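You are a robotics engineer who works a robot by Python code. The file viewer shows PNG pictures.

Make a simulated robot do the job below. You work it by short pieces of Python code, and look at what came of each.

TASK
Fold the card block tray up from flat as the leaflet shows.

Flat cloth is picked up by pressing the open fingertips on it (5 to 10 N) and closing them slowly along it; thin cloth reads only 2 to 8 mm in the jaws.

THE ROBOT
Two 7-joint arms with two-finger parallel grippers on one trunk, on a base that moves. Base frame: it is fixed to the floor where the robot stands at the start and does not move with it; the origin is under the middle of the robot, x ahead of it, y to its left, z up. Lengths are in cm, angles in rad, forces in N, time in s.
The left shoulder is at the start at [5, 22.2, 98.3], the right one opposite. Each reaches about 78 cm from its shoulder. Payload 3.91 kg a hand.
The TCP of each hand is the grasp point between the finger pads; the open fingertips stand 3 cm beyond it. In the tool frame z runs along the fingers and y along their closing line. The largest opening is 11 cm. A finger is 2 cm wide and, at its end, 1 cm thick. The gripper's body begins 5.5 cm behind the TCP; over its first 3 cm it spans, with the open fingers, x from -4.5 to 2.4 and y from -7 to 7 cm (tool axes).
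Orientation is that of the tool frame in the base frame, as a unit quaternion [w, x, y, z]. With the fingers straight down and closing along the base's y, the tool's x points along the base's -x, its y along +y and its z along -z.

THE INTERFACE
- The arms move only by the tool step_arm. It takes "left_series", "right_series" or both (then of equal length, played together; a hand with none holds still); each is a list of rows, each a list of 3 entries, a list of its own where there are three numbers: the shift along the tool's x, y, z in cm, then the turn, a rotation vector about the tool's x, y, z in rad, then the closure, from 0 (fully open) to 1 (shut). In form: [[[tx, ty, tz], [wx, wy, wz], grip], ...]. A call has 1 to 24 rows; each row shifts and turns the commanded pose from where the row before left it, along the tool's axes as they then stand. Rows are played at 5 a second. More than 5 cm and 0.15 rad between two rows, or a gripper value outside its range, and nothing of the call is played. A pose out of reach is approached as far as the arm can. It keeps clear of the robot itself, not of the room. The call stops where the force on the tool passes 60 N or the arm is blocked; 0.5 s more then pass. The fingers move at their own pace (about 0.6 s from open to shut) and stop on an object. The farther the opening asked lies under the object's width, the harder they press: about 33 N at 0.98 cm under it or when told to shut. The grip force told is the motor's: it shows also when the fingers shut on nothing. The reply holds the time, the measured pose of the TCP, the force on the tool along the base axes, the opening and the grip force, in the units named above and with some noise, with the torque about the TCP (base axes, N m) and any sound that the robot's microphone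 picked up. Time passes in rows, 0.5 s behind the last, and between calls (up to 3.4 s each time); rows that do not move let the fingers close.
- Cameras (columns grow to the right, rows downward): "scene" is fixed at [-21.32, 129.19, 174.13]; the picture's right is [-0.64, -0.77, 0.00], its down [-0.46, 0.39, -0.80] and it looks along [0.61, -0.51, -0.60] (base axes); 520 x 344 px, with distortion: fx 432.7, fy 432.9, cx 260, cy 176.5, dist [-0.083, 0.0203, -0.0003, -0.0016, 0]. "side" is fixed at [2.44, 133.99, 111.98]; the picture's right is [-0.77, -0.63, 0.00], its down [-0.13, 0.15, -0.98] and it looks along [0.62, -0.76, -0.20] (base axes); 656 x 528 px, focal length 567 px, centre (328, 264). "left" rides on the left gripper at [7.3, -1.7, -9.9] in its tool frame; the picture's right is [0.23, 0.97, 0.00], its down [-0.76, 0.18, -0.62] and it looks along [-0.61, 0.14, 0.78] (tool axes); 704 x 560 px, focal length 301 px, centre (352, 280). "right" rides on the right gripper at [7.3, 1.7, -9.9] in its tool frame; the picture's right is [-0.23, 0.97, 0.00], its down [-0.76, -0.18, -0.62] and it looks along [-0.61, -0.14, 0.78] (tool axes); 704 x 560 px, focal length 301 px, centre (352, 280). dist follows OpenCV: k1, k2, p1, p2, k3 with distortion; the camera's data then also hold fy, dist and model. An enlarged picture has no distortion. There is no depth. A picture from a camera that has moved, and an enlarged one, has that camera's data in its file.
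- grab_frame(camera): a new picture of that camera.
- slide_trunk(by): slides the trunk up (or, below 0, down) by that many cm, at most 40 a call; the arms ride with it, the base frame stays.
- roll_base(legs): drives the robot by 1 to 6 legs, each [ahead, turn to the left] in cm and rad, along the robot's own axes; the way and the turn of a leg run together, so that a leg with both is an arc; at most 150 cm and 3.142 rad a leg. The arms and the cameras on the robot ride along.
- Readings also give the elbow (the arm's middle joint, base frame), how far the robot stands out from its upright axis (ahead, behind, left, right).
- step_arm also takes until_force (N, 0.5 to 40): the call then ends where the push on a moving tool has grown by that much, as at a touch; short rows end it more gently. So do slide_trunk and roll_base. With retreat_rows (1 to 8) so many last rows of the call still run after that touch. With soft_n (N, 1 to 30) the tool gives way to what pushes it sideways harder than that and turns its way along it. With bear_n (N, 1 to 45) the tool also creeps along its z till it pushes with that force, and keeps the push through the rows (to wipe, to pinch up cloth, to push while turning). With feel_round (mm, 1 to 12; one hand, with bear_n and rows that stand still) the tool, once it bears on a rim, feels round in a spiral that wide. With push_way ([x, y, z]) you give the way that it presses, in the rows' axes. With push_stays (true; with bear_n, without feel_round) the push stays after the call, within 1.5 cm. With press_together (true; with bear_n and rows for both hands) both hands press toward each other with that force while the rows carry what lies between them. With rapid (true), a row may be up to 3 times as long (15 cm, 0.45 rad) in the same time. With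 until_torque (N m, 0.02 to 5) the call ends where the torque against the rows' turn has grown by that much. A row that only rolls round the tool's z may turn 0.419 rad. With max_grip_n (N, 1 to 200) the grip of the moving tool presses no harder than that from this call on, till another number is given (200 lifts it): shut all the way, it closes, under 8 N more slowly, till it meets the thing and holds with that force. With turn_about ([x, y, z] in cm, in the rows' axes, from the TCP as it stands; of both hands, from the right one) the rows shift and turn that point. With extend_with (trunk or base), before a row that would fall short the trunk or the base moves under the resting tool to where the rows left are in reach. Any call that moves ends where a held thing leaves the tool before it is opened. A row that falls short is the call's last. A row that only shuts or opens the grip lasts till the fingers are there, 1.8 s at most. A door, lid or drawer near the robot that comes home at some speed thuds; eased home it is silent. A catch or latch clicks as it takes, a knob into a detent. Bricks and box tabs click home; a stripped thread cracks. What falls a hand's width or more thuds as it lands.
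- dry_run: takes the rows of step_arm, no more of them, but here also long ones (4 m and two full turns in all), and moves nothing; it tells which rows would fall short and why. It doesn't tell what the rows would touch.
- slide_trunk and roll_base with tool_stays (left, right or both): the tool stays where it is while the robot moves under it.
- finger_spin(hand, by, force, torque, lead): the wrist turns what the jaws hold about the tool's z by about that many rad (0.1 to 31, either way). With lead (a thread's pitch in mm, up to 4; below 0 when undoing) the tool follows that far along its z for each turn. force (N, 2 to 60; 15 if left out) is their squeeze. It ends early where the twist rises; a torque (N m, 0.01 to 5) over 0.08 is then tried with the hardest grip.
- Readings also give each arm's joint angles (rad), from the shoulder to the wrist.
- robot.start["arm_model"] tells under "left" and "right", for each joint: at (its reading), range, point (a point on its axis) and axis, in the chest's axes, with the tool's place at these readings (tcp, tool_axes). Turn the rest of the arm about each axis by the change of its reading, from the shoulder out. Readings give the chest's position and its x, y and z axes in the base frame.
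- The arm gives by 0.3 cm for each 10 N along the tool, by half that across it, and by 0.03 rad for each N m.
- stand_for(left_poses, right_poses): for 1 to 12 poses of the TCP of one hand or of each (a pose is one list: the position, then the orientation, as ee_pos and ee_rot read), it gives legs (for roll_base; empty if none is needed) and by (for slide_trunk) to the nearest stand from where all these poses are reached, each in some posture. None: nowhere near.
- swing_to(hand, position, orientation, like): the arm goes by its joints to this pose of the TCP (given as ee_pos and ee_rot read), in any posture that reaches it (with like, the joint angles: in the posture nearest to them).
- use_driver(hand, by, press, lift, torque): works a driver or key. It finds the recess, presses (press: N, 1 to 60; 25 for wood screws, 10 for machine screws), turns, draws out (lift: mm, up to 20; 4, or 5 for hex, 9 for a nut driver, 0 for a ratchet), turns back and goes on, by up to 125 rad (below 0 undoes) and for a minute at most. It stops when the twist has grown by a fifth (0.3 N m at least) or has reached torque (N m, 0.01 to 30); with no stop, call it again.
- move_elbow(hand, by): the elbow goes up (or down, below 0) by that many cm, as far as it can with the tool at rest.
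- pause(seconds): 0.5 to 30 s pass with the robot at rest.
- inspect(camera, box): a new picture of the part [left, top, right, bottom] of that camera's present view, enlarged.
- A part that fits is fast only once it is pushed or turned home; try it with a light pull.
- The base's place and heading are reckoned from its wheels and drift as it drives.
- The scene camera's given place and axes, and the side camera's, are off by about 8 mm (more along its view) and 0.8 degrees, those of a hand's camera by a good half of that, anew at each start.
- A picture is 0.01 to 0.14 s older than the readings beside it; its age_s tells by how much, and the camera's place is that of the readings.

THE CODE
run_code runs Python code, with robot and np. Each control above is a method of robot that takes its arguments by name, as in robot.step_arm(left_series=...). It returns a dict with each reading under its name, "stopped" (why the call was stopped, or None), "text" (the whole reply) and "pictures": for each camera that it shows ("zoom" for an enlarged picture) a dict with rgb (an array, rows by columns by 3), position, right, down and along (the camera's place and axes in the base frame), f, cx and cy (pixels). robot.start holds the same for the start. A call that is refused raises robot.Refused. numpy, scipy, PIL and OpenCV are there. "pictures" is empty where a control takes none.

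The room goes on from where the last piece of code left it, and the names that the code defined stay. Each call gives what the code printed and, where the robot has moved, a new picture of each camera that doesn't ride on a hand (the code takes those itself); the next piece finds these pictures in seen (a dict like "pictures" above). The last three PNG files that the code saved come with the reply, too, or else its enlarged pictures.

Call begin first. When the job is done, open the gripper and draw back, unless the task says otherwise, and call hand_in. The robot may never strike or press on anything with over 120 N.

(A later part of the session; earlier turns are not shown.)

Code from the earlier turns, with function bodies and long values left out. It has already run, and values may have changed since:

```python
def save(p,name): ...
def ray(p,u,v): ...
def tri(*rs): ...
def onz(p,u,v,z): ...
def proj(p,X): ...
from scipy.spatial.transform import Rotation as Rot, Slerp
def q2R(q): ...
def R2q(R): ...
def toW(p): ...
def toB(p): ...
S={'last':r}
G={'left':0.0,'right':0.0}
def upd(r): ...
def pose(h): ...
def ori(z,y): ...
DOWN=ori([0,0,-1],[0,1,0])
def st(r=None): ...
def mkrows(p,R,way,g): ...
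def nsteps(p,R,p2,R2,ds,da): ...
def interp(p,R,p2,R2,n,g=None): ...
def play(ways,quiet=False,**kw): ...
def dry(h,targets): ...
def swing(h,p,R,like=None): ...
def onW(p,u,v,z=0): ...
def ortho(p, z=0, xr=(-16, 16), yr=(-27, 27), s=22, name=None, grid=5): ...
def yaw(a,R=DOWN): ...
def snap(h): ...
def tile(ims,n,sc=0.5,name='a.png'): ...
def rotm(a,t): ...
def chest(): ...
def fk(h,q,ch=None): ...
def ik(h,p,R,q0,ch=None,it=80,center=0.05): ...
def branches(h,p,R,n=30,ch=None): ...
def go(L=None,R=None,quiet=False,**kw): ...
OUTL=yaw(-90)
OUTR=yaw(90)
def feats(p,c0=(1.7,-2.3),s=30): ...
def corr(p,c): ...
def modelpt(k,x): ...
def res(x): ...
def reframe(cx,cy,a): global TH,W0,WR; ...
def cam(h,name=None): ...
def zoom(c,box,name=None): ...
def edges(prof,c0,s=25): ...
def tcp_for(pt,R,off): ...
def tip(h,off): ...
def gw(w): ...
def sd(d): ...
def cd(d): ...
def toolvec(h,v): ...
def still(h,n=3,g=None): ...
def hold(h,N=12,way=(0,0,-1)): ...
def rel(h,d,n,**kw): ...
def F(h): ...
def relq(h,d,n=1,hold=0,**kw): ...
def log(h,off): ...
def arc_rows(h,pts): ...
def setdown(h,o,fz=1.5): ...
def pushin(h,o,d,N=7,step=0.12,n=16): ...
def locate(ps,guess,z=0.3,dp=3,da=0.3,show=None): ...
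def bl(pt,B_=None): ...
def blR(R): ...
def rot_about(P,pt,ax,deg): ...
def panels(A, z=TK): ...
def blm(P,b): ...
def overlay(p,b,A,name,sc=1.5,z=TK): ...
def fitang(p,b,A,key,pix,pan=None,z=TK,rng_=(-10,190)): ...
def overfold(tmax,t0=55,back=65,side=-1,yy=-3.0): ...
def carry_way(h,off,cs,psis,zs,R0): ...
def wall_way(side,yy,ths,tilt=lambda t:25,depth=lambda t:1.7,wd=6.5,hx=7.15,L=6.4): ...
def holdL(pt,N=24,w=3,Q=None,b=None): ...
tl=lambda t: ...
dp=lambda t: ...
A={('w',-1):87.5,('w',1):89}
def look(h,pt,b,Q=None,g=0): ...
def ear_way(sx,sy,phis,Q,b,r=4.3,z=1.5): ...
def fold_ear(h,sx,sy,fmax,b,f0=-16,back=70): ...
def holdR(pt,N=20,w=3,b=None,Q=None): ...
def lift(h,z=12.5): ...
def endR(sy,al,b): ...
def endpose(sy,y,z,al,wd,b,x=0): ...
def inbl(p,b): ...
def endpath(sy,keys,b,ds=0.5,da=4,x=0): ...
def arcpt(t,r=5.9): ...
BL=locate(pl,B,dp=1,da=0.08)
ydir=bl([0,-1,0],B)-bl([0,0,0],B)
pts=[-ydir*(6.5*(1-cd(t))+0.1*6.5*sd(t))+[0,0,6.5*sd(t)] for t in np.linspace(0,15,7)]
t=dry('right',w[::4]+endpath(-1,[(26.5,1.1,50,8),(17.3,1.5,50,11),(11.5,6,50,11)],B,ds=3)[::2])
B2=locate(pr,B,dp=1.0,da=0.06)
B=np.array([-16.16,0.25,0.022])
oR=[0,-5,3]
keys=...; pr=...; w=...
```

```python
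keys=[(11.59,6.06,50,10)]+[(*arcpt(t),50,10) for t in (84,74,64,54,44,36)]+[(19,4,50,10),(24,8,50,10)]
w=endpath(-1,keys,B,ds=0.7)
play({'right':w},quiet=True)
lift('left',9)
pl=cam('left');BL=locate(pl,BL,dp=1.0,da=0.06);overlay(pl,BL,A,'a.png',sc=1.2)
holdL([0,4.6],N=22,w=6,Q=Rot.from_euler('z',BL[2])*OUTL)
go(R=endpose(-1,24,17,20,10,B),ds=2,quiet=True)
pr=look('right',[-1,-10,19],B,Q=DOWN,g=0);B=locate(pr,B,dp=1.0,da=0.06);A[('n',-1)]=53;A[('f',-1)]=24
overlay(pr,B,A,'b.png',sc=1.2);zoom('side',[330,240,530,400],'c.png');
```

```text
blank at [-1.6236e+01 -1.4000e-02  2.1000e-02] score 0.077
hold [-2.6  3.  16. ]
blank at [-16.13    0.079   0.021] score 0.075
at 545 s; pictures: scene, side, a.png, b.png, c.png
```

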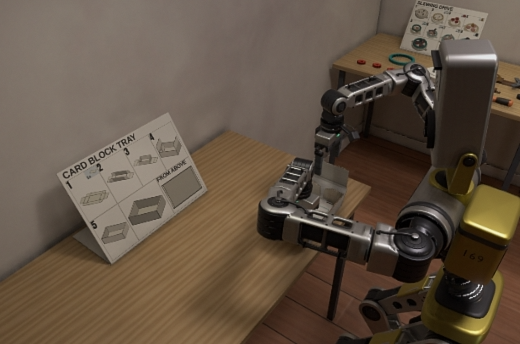

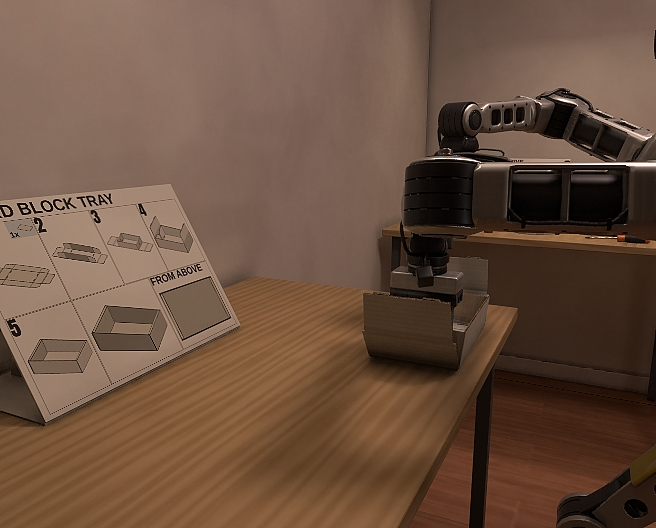

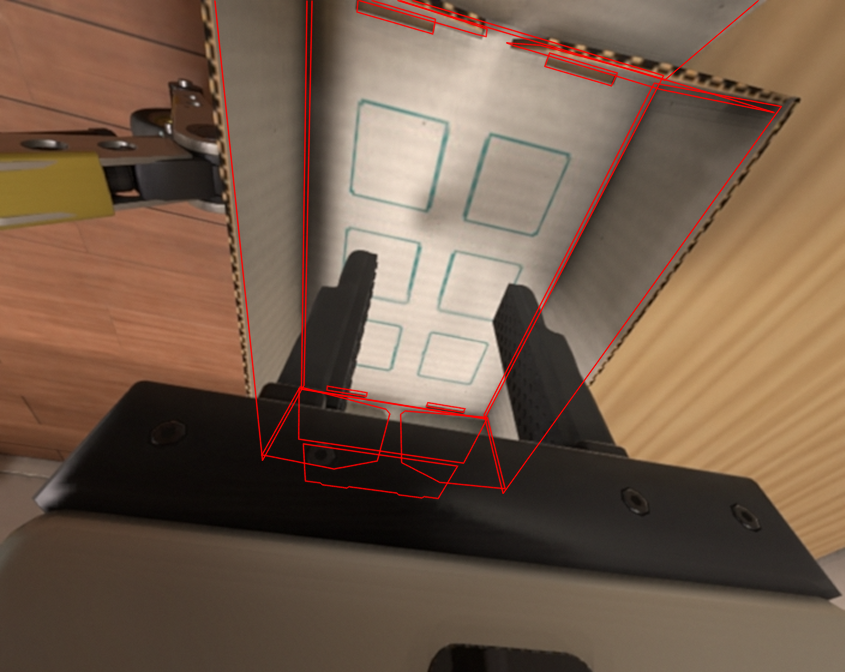

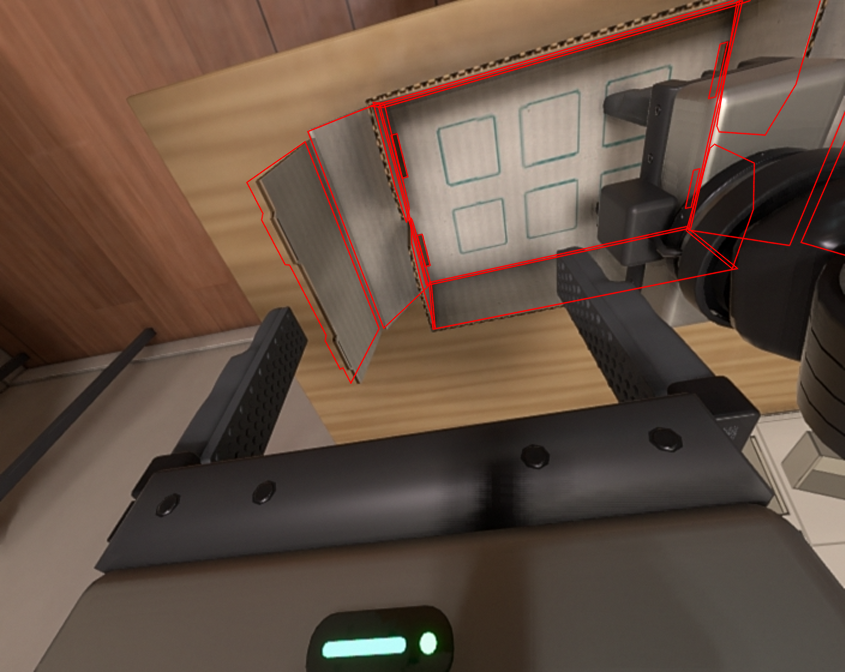

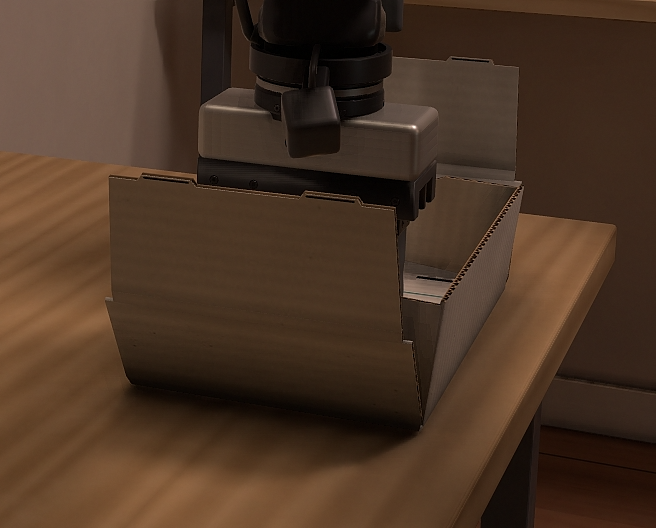

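```python
WD=4.6;oR=[0,-WD/2,3]
roll=[(11.5,5.8,62,WD),(11.5,5.6,45,WD),(11.5,5.3,30,WD),(11.5,4.9,15,WD),(11.5,4.2,5,WD),(11.5,3.4,0,WD)]
pre=endpose(-1,24,16,10,WD,B);pre2=endpose(-1,21.5,5.8,62,WD,B)
t=dry('right',[pre,pre2]+[endpose(-1,*k,B) for k in roll]);print(t)
if t.startswith('every'):
    go(R=pre,quiet=True);go(R=pre2,ds=1.5,hold=2,quiet=True);print(inbl(tip('right',oR),B).round(2))
    w=endpath(-1,[(21.5,5.8,62,WD),(17,5.8,62,WD)],B,ds=1.0)+endpath(-1,[(17,5.8,62,WD),(12.3,5.8,62,WD)],B,ds=0.5)+endpath(-1,[(12.3,5.8,62,WD),(11.5,5.8,62,WD)],B,ds=0.25)
    play({'right':w+[w[-1]]*3},until_force=8,quiet=True);print(inbl(tip('right',oR),B).round(2),F('right').round(1),S['last']['stopped'])
    pr=cam('right');overlay(pr,B,{**A,('f',-1):32,('n',-1):89},'a.png',sc=1.2);zoom('scene',[280,150,370,240],'c.png')
```

```text
every row is in reach
[ -0.08 -21.61   5.75]
[ 1.000e-02 -1.167e+01  5.940e+00] [ 0.3 -1.3  0.2] None
at 554 s; pictures: scene, side, a.png, c.png
```

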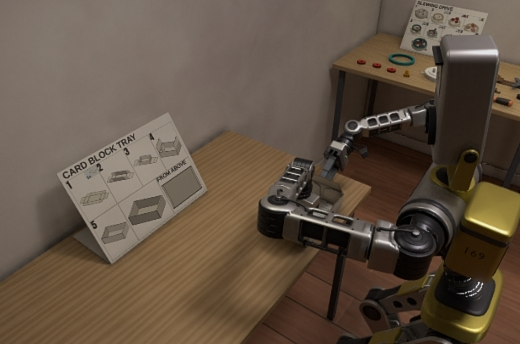

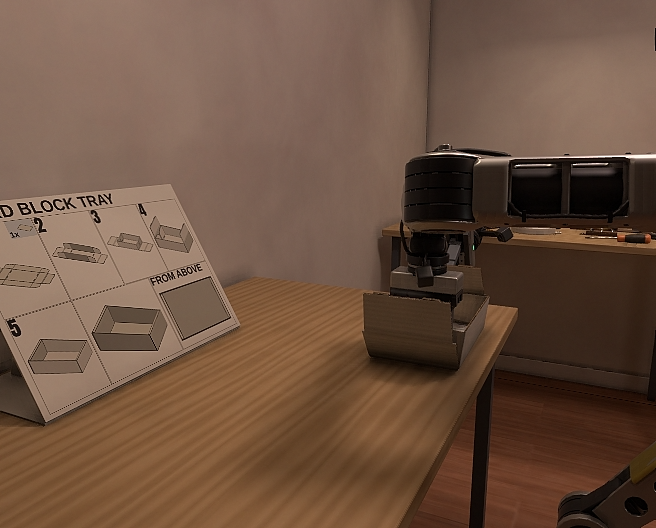

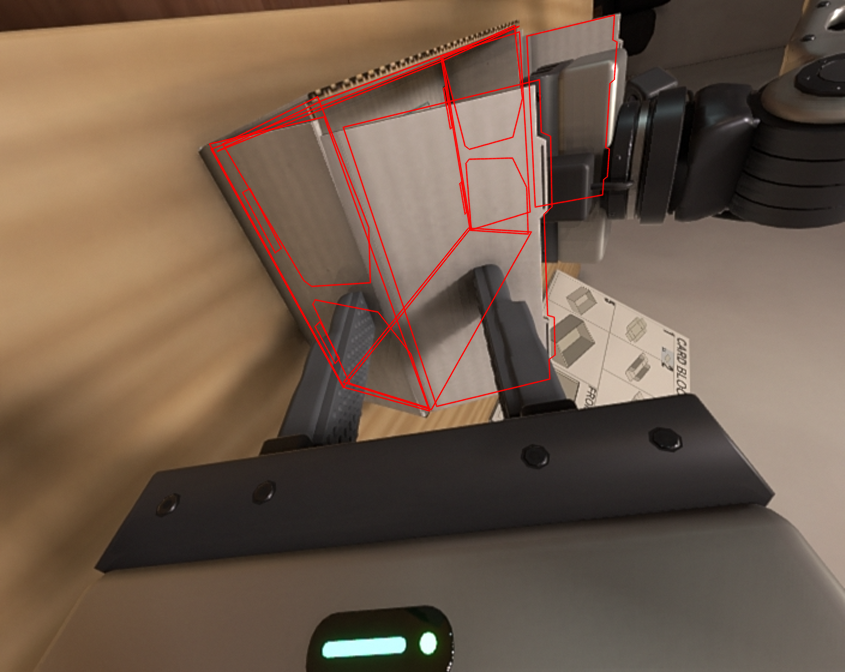

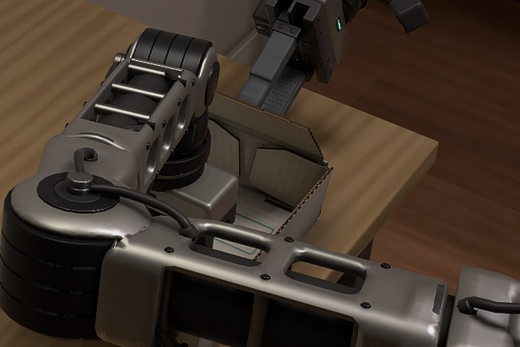

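```python
w=endpath(-1,[(11.6,5.9,62,WD)]+roll[1:4],B,da=3)
play({'right':w+[w[-1]]*3},until_force=12,quiet=True);print(inbl(tip('right',oR),B).round(2),F('right').round(1),S['last']['stopped'],S['last']['right_grip_width'],S['last']['right_finger_force'])
pr=cam('right');overlay(pr,B,{**A,('f',-1):98,('n',-1):89},'a.png',sc=1.2);zoom('scene',[280,150,370,240],'c.png');zoom('side',[420,250,520,340],'b.png');
```

```text
[ -0.   -11.47   4.78] [-1.  -3.   3.8] None 4.6 0.5
at 558 s; pictures: scene, side, a.png, c.png, b.png
```

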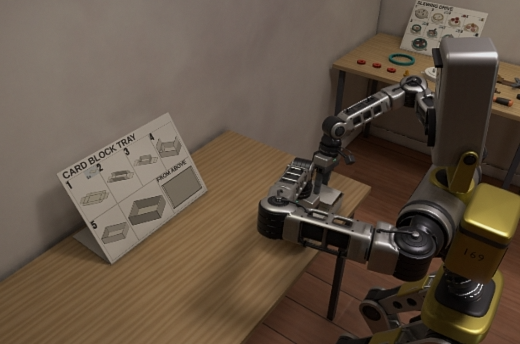

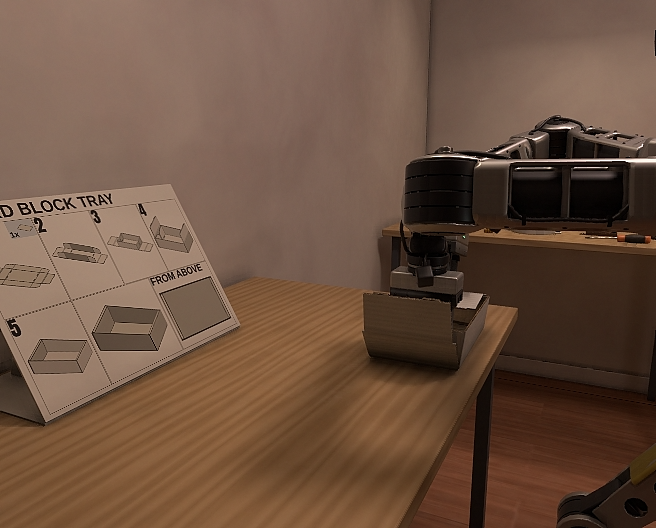

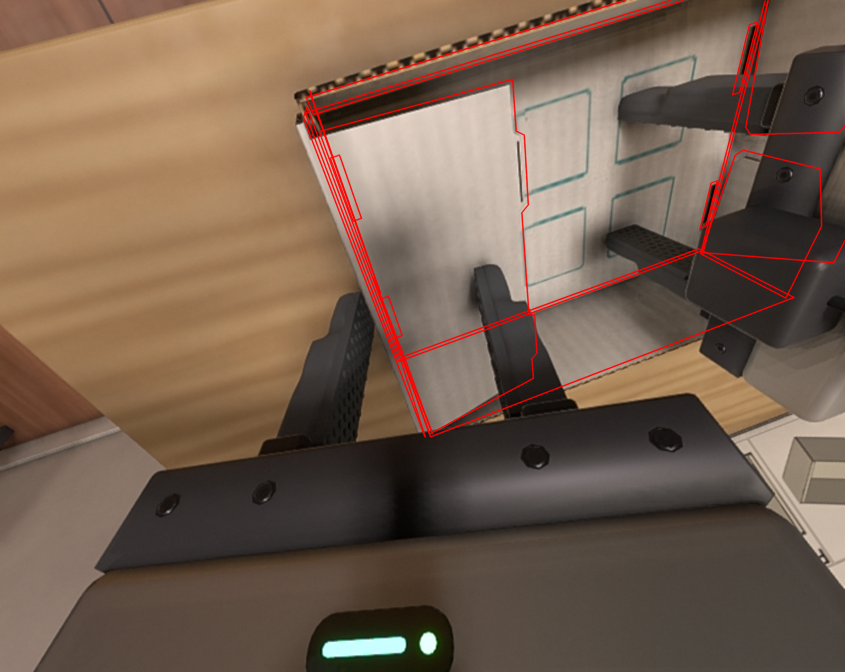

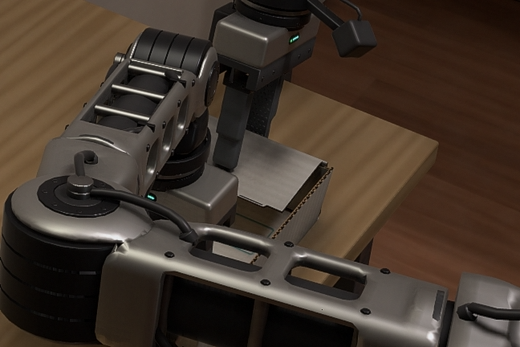

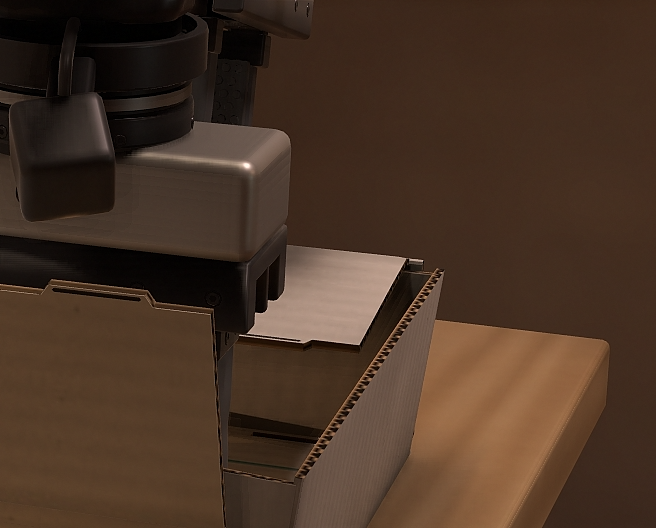

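```python
w=endpath(-1,[(11.47,4.8,15,WD),(11.5,4.2,5,WD),(11.5,3.3,0,WD)],B,da=2.5,ds=0.3)
play({'right':w+[w[-1]]*3},until_force=12,quiet=True)
def rep(h,b,sy):
    wd=S['last'][h+'_grip_width'];print('outer pad',inbl(tip(h,[0,sy*wd/2,3]),b).round(2),'F',F(h).round(1),'w',wd,'grip',S['last'][h+'_finger_force'],[l for l in S['last']['text'].split('\n') if not l.startswith(('left','right','trunk','robot x','stands','chest','t:'))])
rep('right',B,-1)
if not S['last']['stopped']:
    for wd in (3.9,3.2,2.6):
        go(R=endpose(-1,11.5,3.2,0,wd,B),hold=3,quiet=True,until_force=12);rep('right',B,-1)
        if S['last']['stopped']: break
pr=cam('right');overlay(pr,B,{**A,('f',-1):152,('f1',-1):76,('n',-1):89},'a.png',sc=1.2);zoom('side',[420,250,520,340],'b.png');zoom('left',[250,200,520,400],'c.png');
```

```text
outer pad [  0.02 -11.5    3.54] F [ 0.5 -2.9  4.5] w 4.58 grip 1.7 []
outer pad [  0.11 -11.46   3.24] F [ 0.2 -2.8  4.5] w 3.98 grip 2.9 []
!! off target
L p [-16.26   4.55   3.22] z [ 0. -0. -1.] y [1.   0.02 0.  ] F [-2.5  3.  22.1] w 5.97 0.1 el [-26.  31.  29.]
R p [-15.84  -9.71   6.1 ] z [ 0.   -0.01 -1.  ] y [-0.02  1.   -0.01] F [ 0.9 -3.8 -0.3] w 3.24 3.0 el [-28. -33.  36.]
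t 562.3 stopped stopped in row 2 (right hand): the force on the tool changed by as much as was asked; the commanded pose now lies on the row's line, as far along as the tool got ["right joints allow a turn about the tool's z of: [1.92, -4.189]", "stopped in row 2 (right hand): the force on the tool changed by as much as was asked; the commanded pose now lies on the row's line, as far along as the tool got"]
outer pad [  0.09 -11.45   3.12] F [ 0.9 -3.8 -0.3] w 3.24 grip 3.0 ["stopped in row 2 (right hand): the force on the tool changed by as much as was asked; the commanded pose now lies on the row's line, as far along as the tool got"]
at 562 s; pictures: scene, side, a.png, b.png, c.png
```

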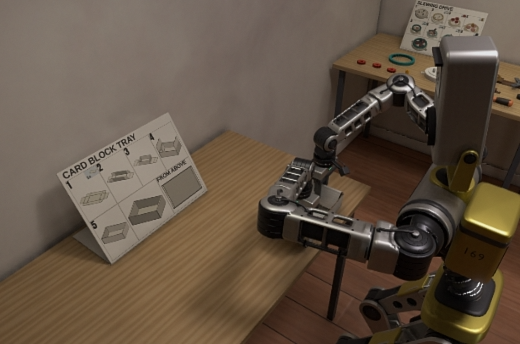

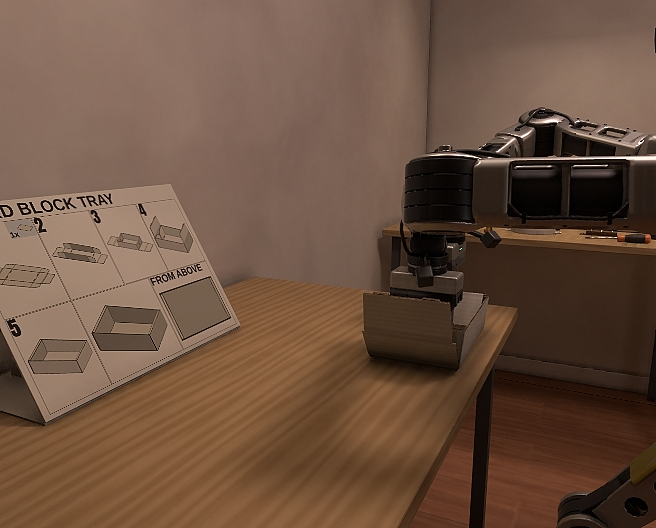

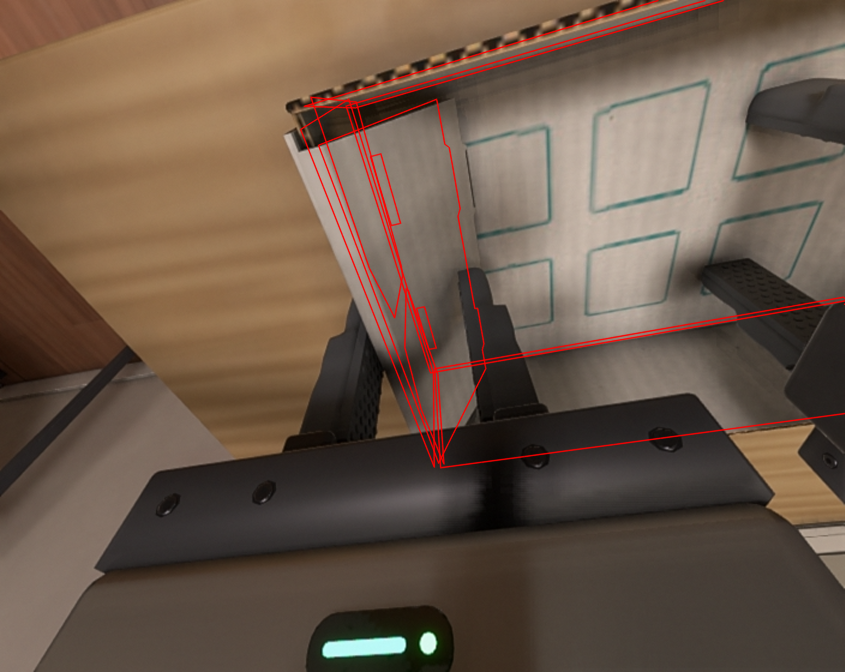

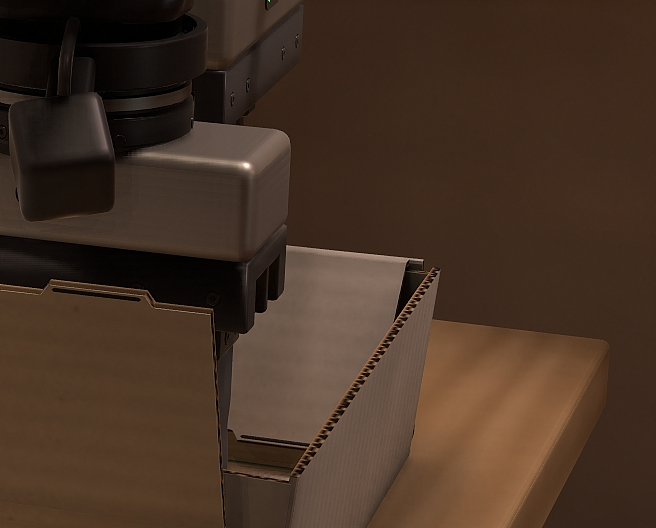

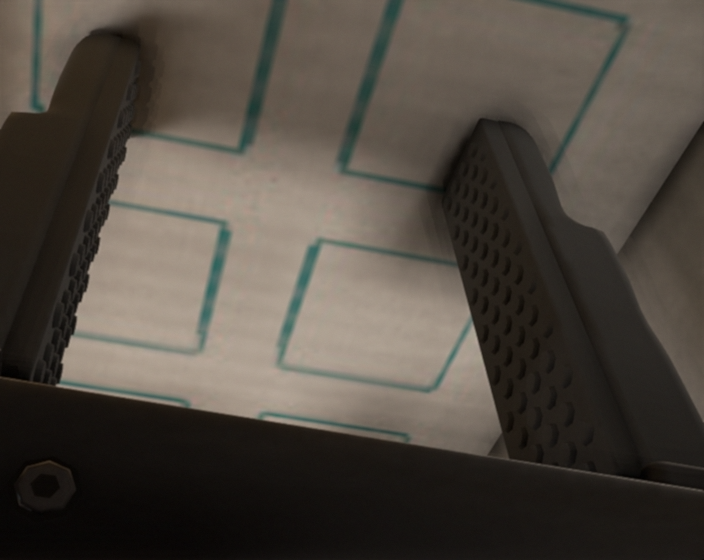

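```python
def narrow(h,sy,b,wd,z=3.2,u=11.5):
    p,R,g=endpose(sy,u,z,0,wd,b)
    play({h:[(p,R,None),(p,R,None),(p,R,g),(p,R,g),(p,R,g),(p,R,g),(p,R,g)]},quiet=True);rep(h,b,sy)
for wd in (2.6,2.0,1.5):
    narrow('right',-1,B,wd)
    if S['last']['right_finger_force']>14: break
pr=cam('right');overlay(pr,B,{**A,('f',-1):170,('f1',-1):85,('n',-1):89},'a.png',sc=1.2);zoom('side',[420,260,510,350],'b.png');zoom('right',[230,60,430,260],'c.png');
```

```text
outer pad [ -0.1  -11.41   3.34] F [ 1.4 -1.5  0.6] w 2.72 grip 3.5 []
outer pad [ -0.03 -11.33   3.21] F [ 0.1 -0.1  0.9] w 2.07 grip 3.0 []
outer pad [  0.03 -11.62   3.23] F [-0.9  3.8  0.6] w 1.85 grip 13.0 []
at 568 s; pictures: scene, side, a.png, b.png, c.png
```

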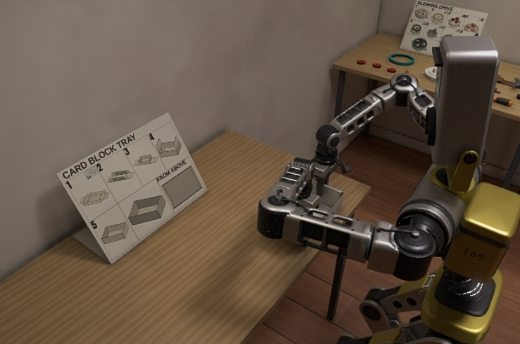

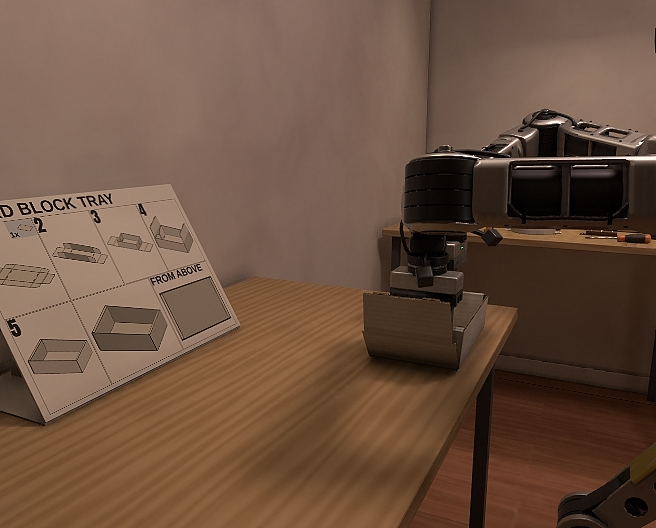

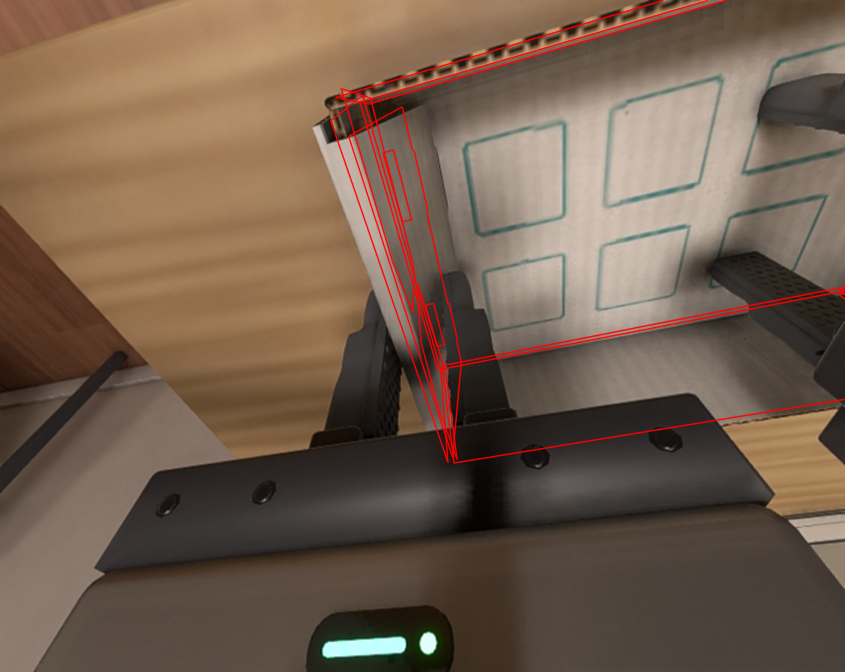

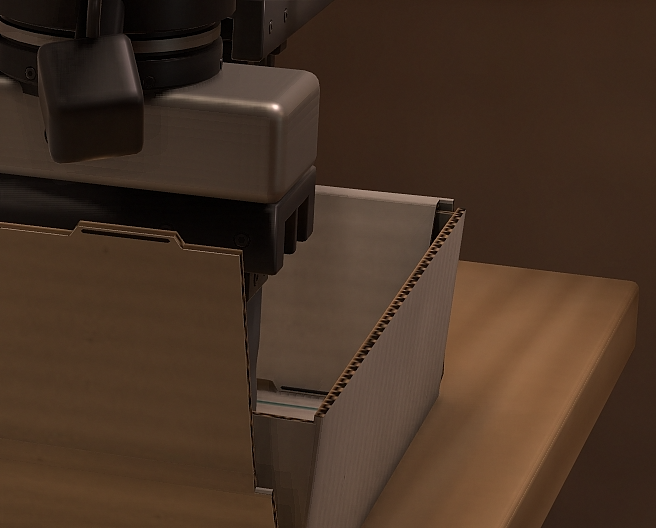

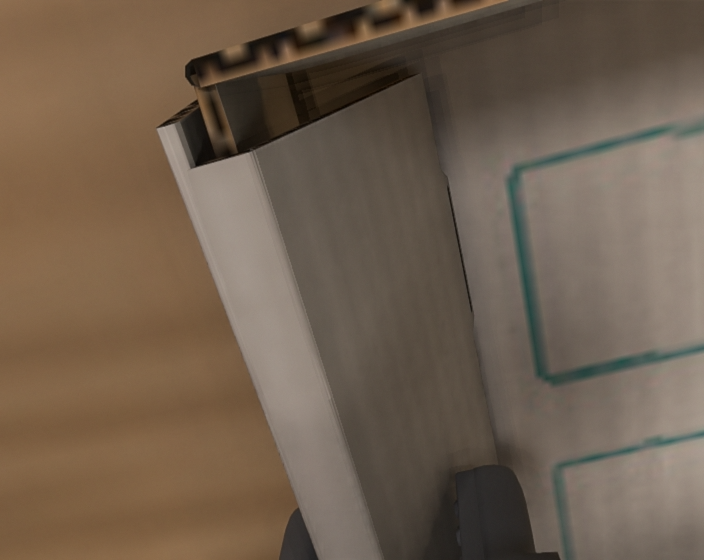

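```python
p,R,g=endpose(-1,11.5,3.2,0,2.6,B)
play({'right':[(pose('right')[0],R,g),(pose('right')[0],R,g),(p,R,g),(p,R,g),(p,R,g)]},quiet=True);rep('right',B,-1)
go(R=endpose(-1,11.5,1.2,0,2.6,B),ds=0.3,hold=2,quiet=True,until_force=12);rep('right',B,-1)
for wd in (2.1,1.7,1.3):
    narrow('right',-1,B,wd,z=1.2)
    if S['last']['right_finger_force']>22: break
pr=cam('right');overlay(pr,B,{**A,('f',-1):175,('f1',-1):88,('n',-1):89},'a.png',sc=1.2);zoom('side',[420,260,510,350],'b.png');zoom('right',[230,60,430,260],'c.png');
```

```text
outer pad [  0.13 -11.78   3.1 ] F [-0.4  0.6  1.1] w 2.58 grip 0.8 []
outer pad [  0.06 -11.59   1.52] F [ 0.5 -4.1  7.4] w 2.69 grip 4.7 []
outer pad [  0.03 -11.55   1.27] F [ 0.4 -1.6  9.4] w 2.41 grip 11.3 []
outer pad [  0.02 -11.5    1.29] F [ 1.6  2.2 10.2] w 2.23 grip 17.8 []
outer pad [ -0.1  -11.68   1.42] F [ 0.1  6.4 10.7] w 1.86 grip 16.0 []
at 576 s; pictures: scene, side, a.png, b.png, c.png
```

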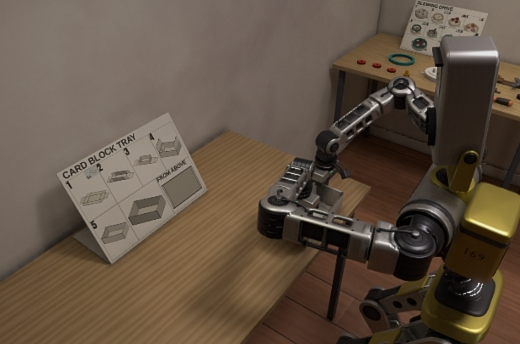

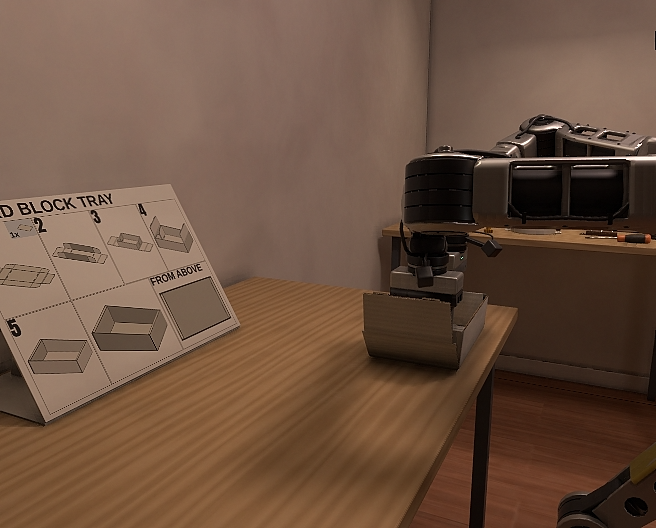

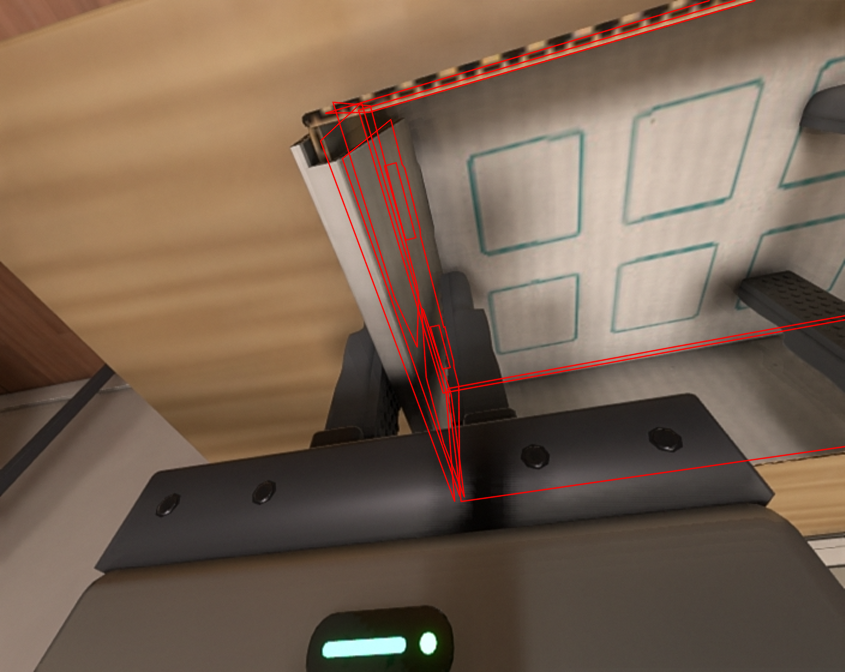

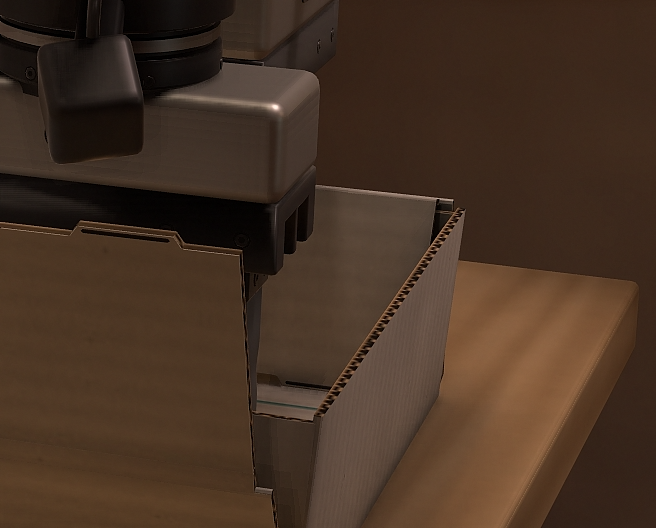

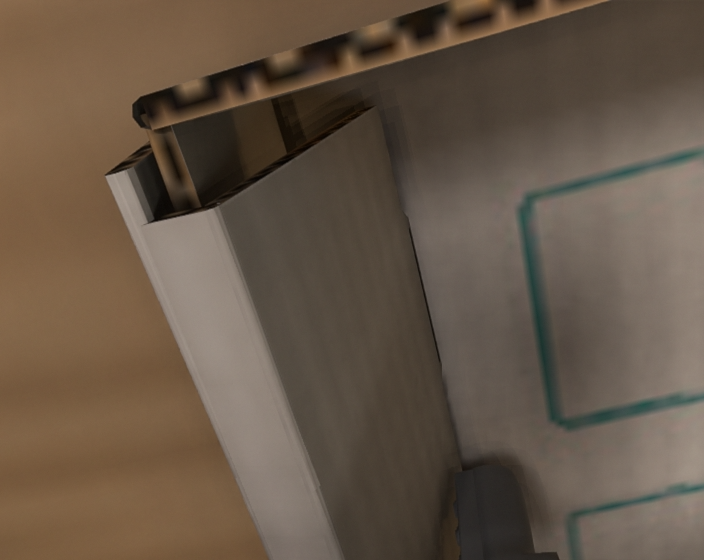

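```python
relq('right',[0,0,0.3],2,hold=2);rep('right',B,-1)
def squeeze(h,wd,n=6):
    upd(robot.step_arm(**still(h,n,gw(wd))));G[h]=gw(wd)
for wd in (0.95,0.55):
    squeeze('right',wd);rep('right',B,-1)
    fy=F('right')[1]
    if abs(fy)>3: relq('right',[0,fy/60,0],1,hold=3);rep('right',B,-1)
    if S['last']['right_grip_width']<1.1: break
pr=cam('right');overlay(pr,B,{**A,('f',-1):180,('f1',-1):90,('n',-1):90},'a.png',sc=1.2);zoom('side',[420,260,510,350],'b.png');zoom('right',[230,60,430,260],'c.png');
```

```text
outer pad [ -0.1  -11.68   1.42] F [1.6 5.5 5.3] w 1.76 grip 13.9 []
outer pad [ 1.000e-02 -1.157e+01  1.430e+00] F [1.6 3.3 6.7] w 1.39 grip 16.0 []
outer pad [  0.   -11.59   1.43] F [1.2 2.6 7.3] w 1.42 grip 15.3 []
outer pad [  0.04 -11.47   1.28] F [ 2.2 -1.3  6.3] w 0.88 grip 23.6 []
at 581 s; pictures: scene, side, a.png, b.png, c.png
```

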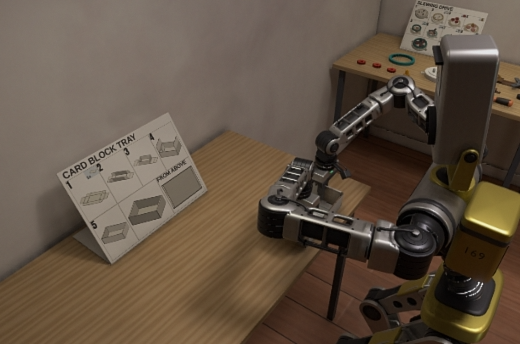

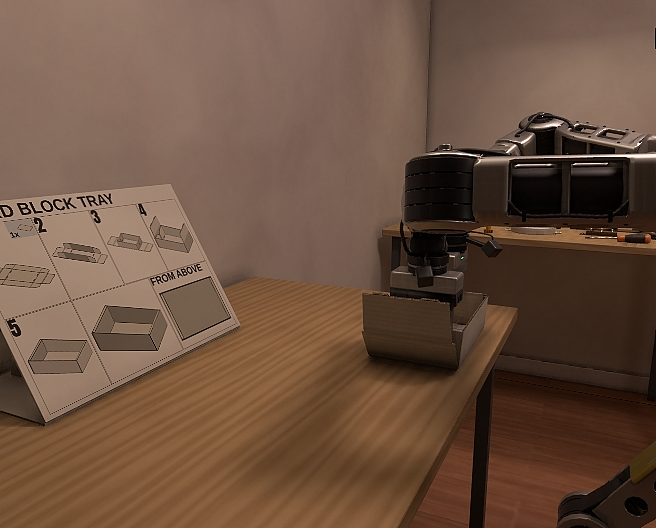

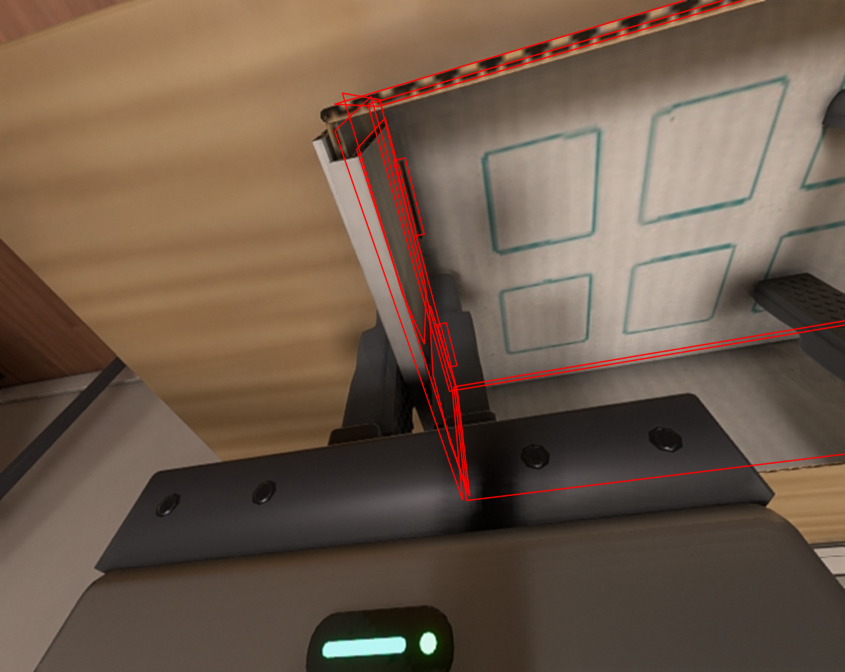

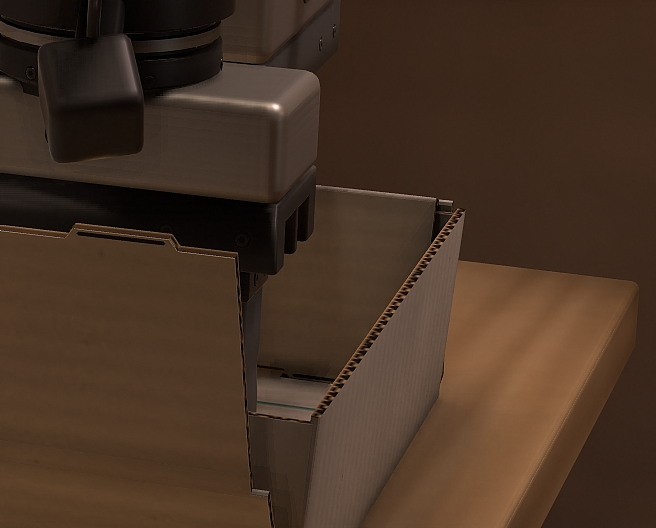

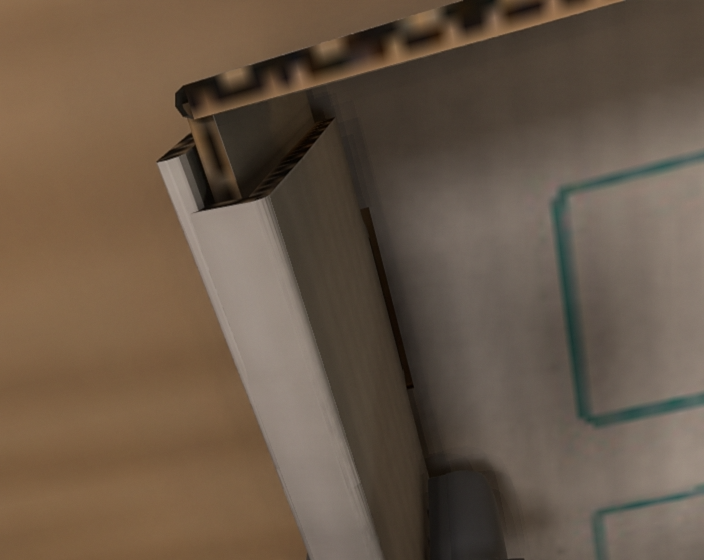

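```python
print(S['last']['text']);print(S['last'].keys())
zoom('side',[445,300,480,325],'b.png');zoom('right',[300,100,400,220],'c.png');
```

```text
t: 580.9
left_ee_pos: [47.64, 54.33, 81.27]
left_ee_rot: [0.003, 0.618, 0.786, -0.001]
left_ft_force: [-2.5, 1.5, 22.4]
left_mean force: [-1.8, 2.12, 21.89]
left_still pressing with: 22
left_moment: [0.07, 0.24, -0.04]
left_grip_width: 5.96
left_finger_force: 0.0
left_joint angles: [1.562, 0.283, -1.798, 1.6, 1.559, -1.337, -0.253]
left_elbow: [32.89, 78.33, 106.61]
right_ee_pos: [51.46, 39.43, 82.28]
right_ee_rot: [0.002, -0.123, 0.992, -0.005]
right_ft_force: [2.2, -1.4, 6.3]
right_mean force: [2.46, -0.73, 6.3]
right_moment: [0.25, -0.07, 0.14]
right_grip_width: 0.88
right_finger_force: 23.6
right_joint angles: [1.827, 0.555, -2.11, 1.798, 1.702, -1.145, 1.15]
right_elbow: [45.27, 14.29, 113.14]
right joints allow a turn about the tool's z of: [1.92, -4.014]
trunk travel left (down, up): [-31.4, 16.8]
robot x, y, heading: [6.38, 42.11, 0.24]
stands out: [48.5, 29.3, 34.9, 43.5]
chest position: [6.29, 42.18, 107.52]
chest axes: [[0.971, 0.2389, 0.0019], [-0.2389, 0.971, 0.0], [-0.0019, -0.0004, 1.0]]
dict_keys(['stopped', 'text', 't', 'left_ee_pos', 'left_ee_rot', 'left_ft_force', 'left_mean force', 'left_still pressing with', 'left_moment', 'left_grip_width', 'left_finger_force', 'left_joint angles', 'left_elbow', 'right_ee_pos', 'right_ee_rot', 'right_ft_force', 'right_mean force', 'right_moment', 'right_grip_width', 'right_finger_force', 'right_joint angles', 'right_elbow', "right joints allow a turn about the tool's z of", 'trunk travel left (down, up)', 'robot x, y, heading', 'stands out', 'chest position', 'chest axes', 'pictures'])
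at 581 s; pictures: b.png, c.png
```

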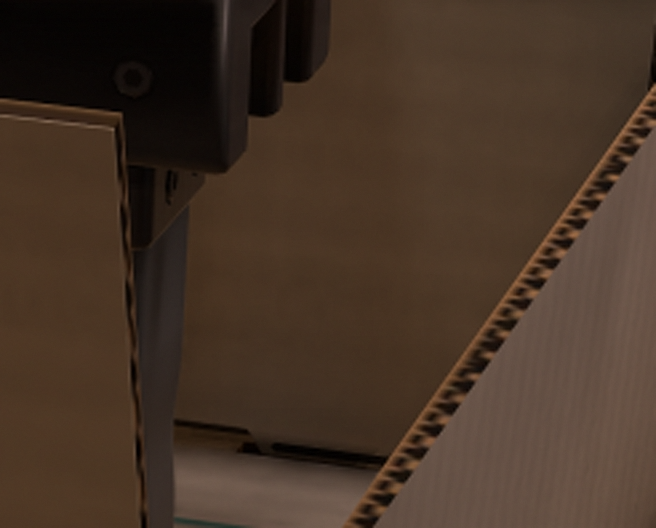

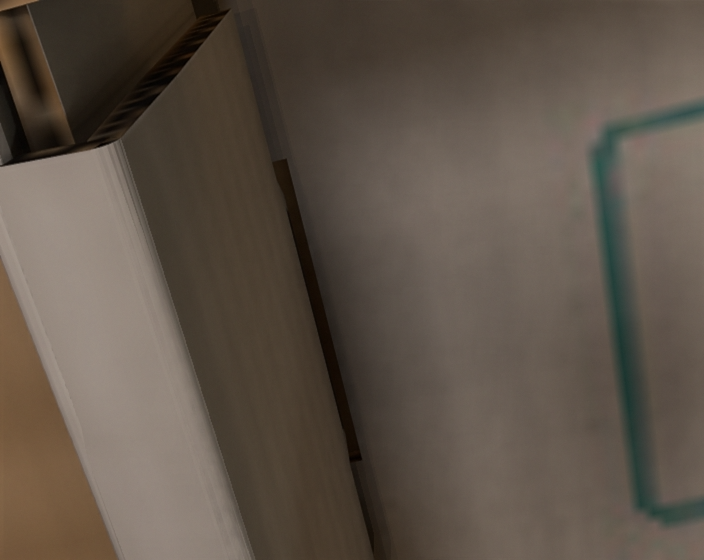

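```python
SOUNDS=[]
_upd=upd
def upd(r):
    for l in r.get('text','').split('\n'):
        if any(k in l.lower() for k in('sound','click','thud','crack','micro','heard')): print('SOUND:',l);SOUNDS.append((r.get('t'),l))
    return _upd(r)
for wd in (1.0,1.5,2.2,3.0):
    squeeze('right',wd,4);rep('right',B,-1)
zoom('side',[445,300,480,325],'b.png');zoom('right',[230,60,430,260],'c.png');cam('right','a.png');
```

```text
SOUND: heard: click, click
outer pad [  0.05 -11.55   1.27] F [-0.4 -0.4  0.3] w 1.0 grip 1.3 ['heard: click, click']
outer pad [  0.05 -11.73   1.25] F [0.3 0.1 0.1] w 1.48 grip 0.0 []
outer pad [  0.12 -12.1    1.34] F [-0.2 -0.1 -0.1] w 2.19 grip 0.0 []
outer pad [  0.08 -12.52   1.3 ] F [ 0.   0.  -0.2] w 2.99 grip 0.1 []
at 586 s; pictures: scene, side, b.png, c.png, a.png
```

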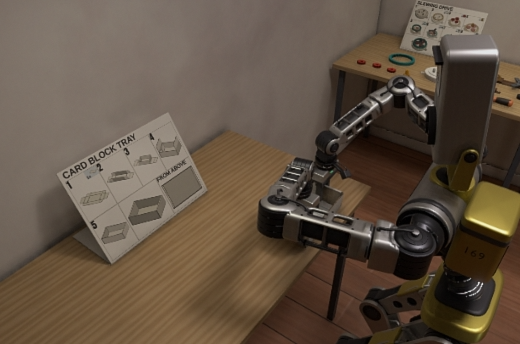

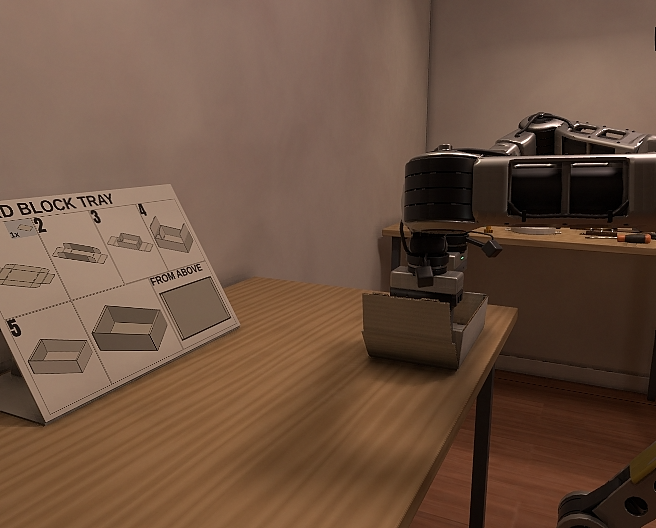

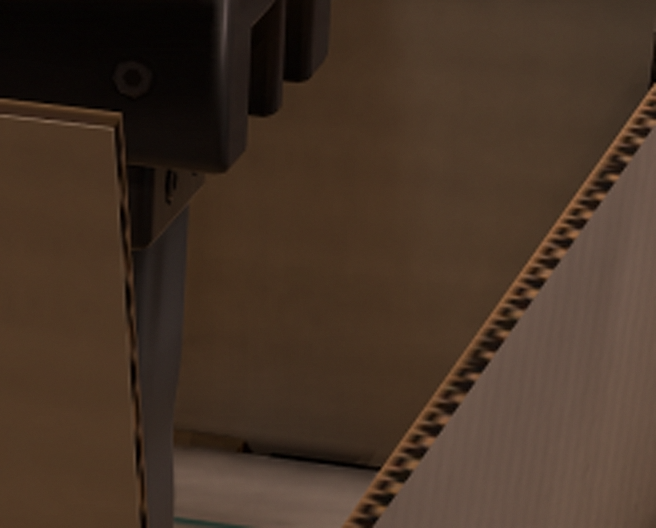

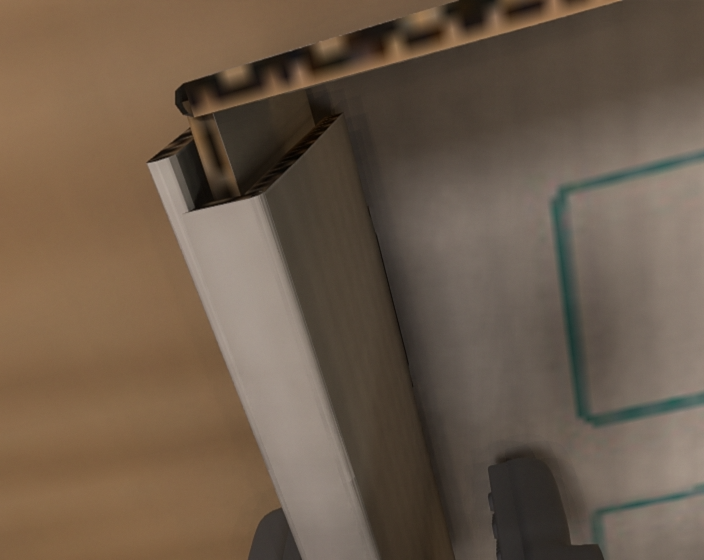

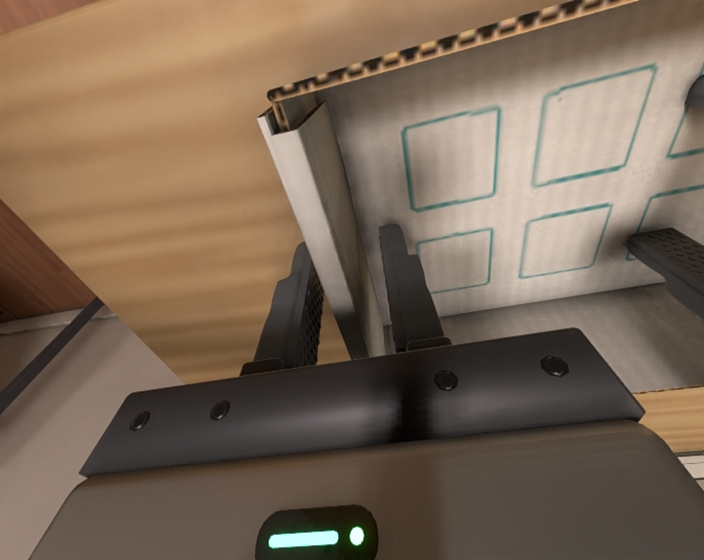

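```python
A.update({('n',-1):88,('f',-1):182,('f1',-1):90})
lift('right',14);lift('left',17)
pr=look('right',[0,-6,14],B,g=gw(6));B=locate(pr,B,dp=1,da=0.06);overlay(pr,B,A,'a.png',sc=1.2)
go(L=(bl([-1,12,20],B),None),quiet=True)
holdR([0,-4.6],N=22,w=6,Q=Rot.from_euler('z',B[2])*OUTR)
pl=look('left',[-1,10,19],B,Q=DOWN,g=0);BL=locate(pl,B,dp=1.0,da=0.06);overlay(pl,BL,A,'b.png',sc=1.2);zoom('side',[330,240,530,400],'c.png');
```

```text
blank at [-16.008   0.047   0.018] score 0.076
hold [-2.1 -2.9 16.8]
blank at [-16.219   0.04    0.017] score 0.065
at 604 s; pictures: scene, side, a.png, b.png, c.png
```

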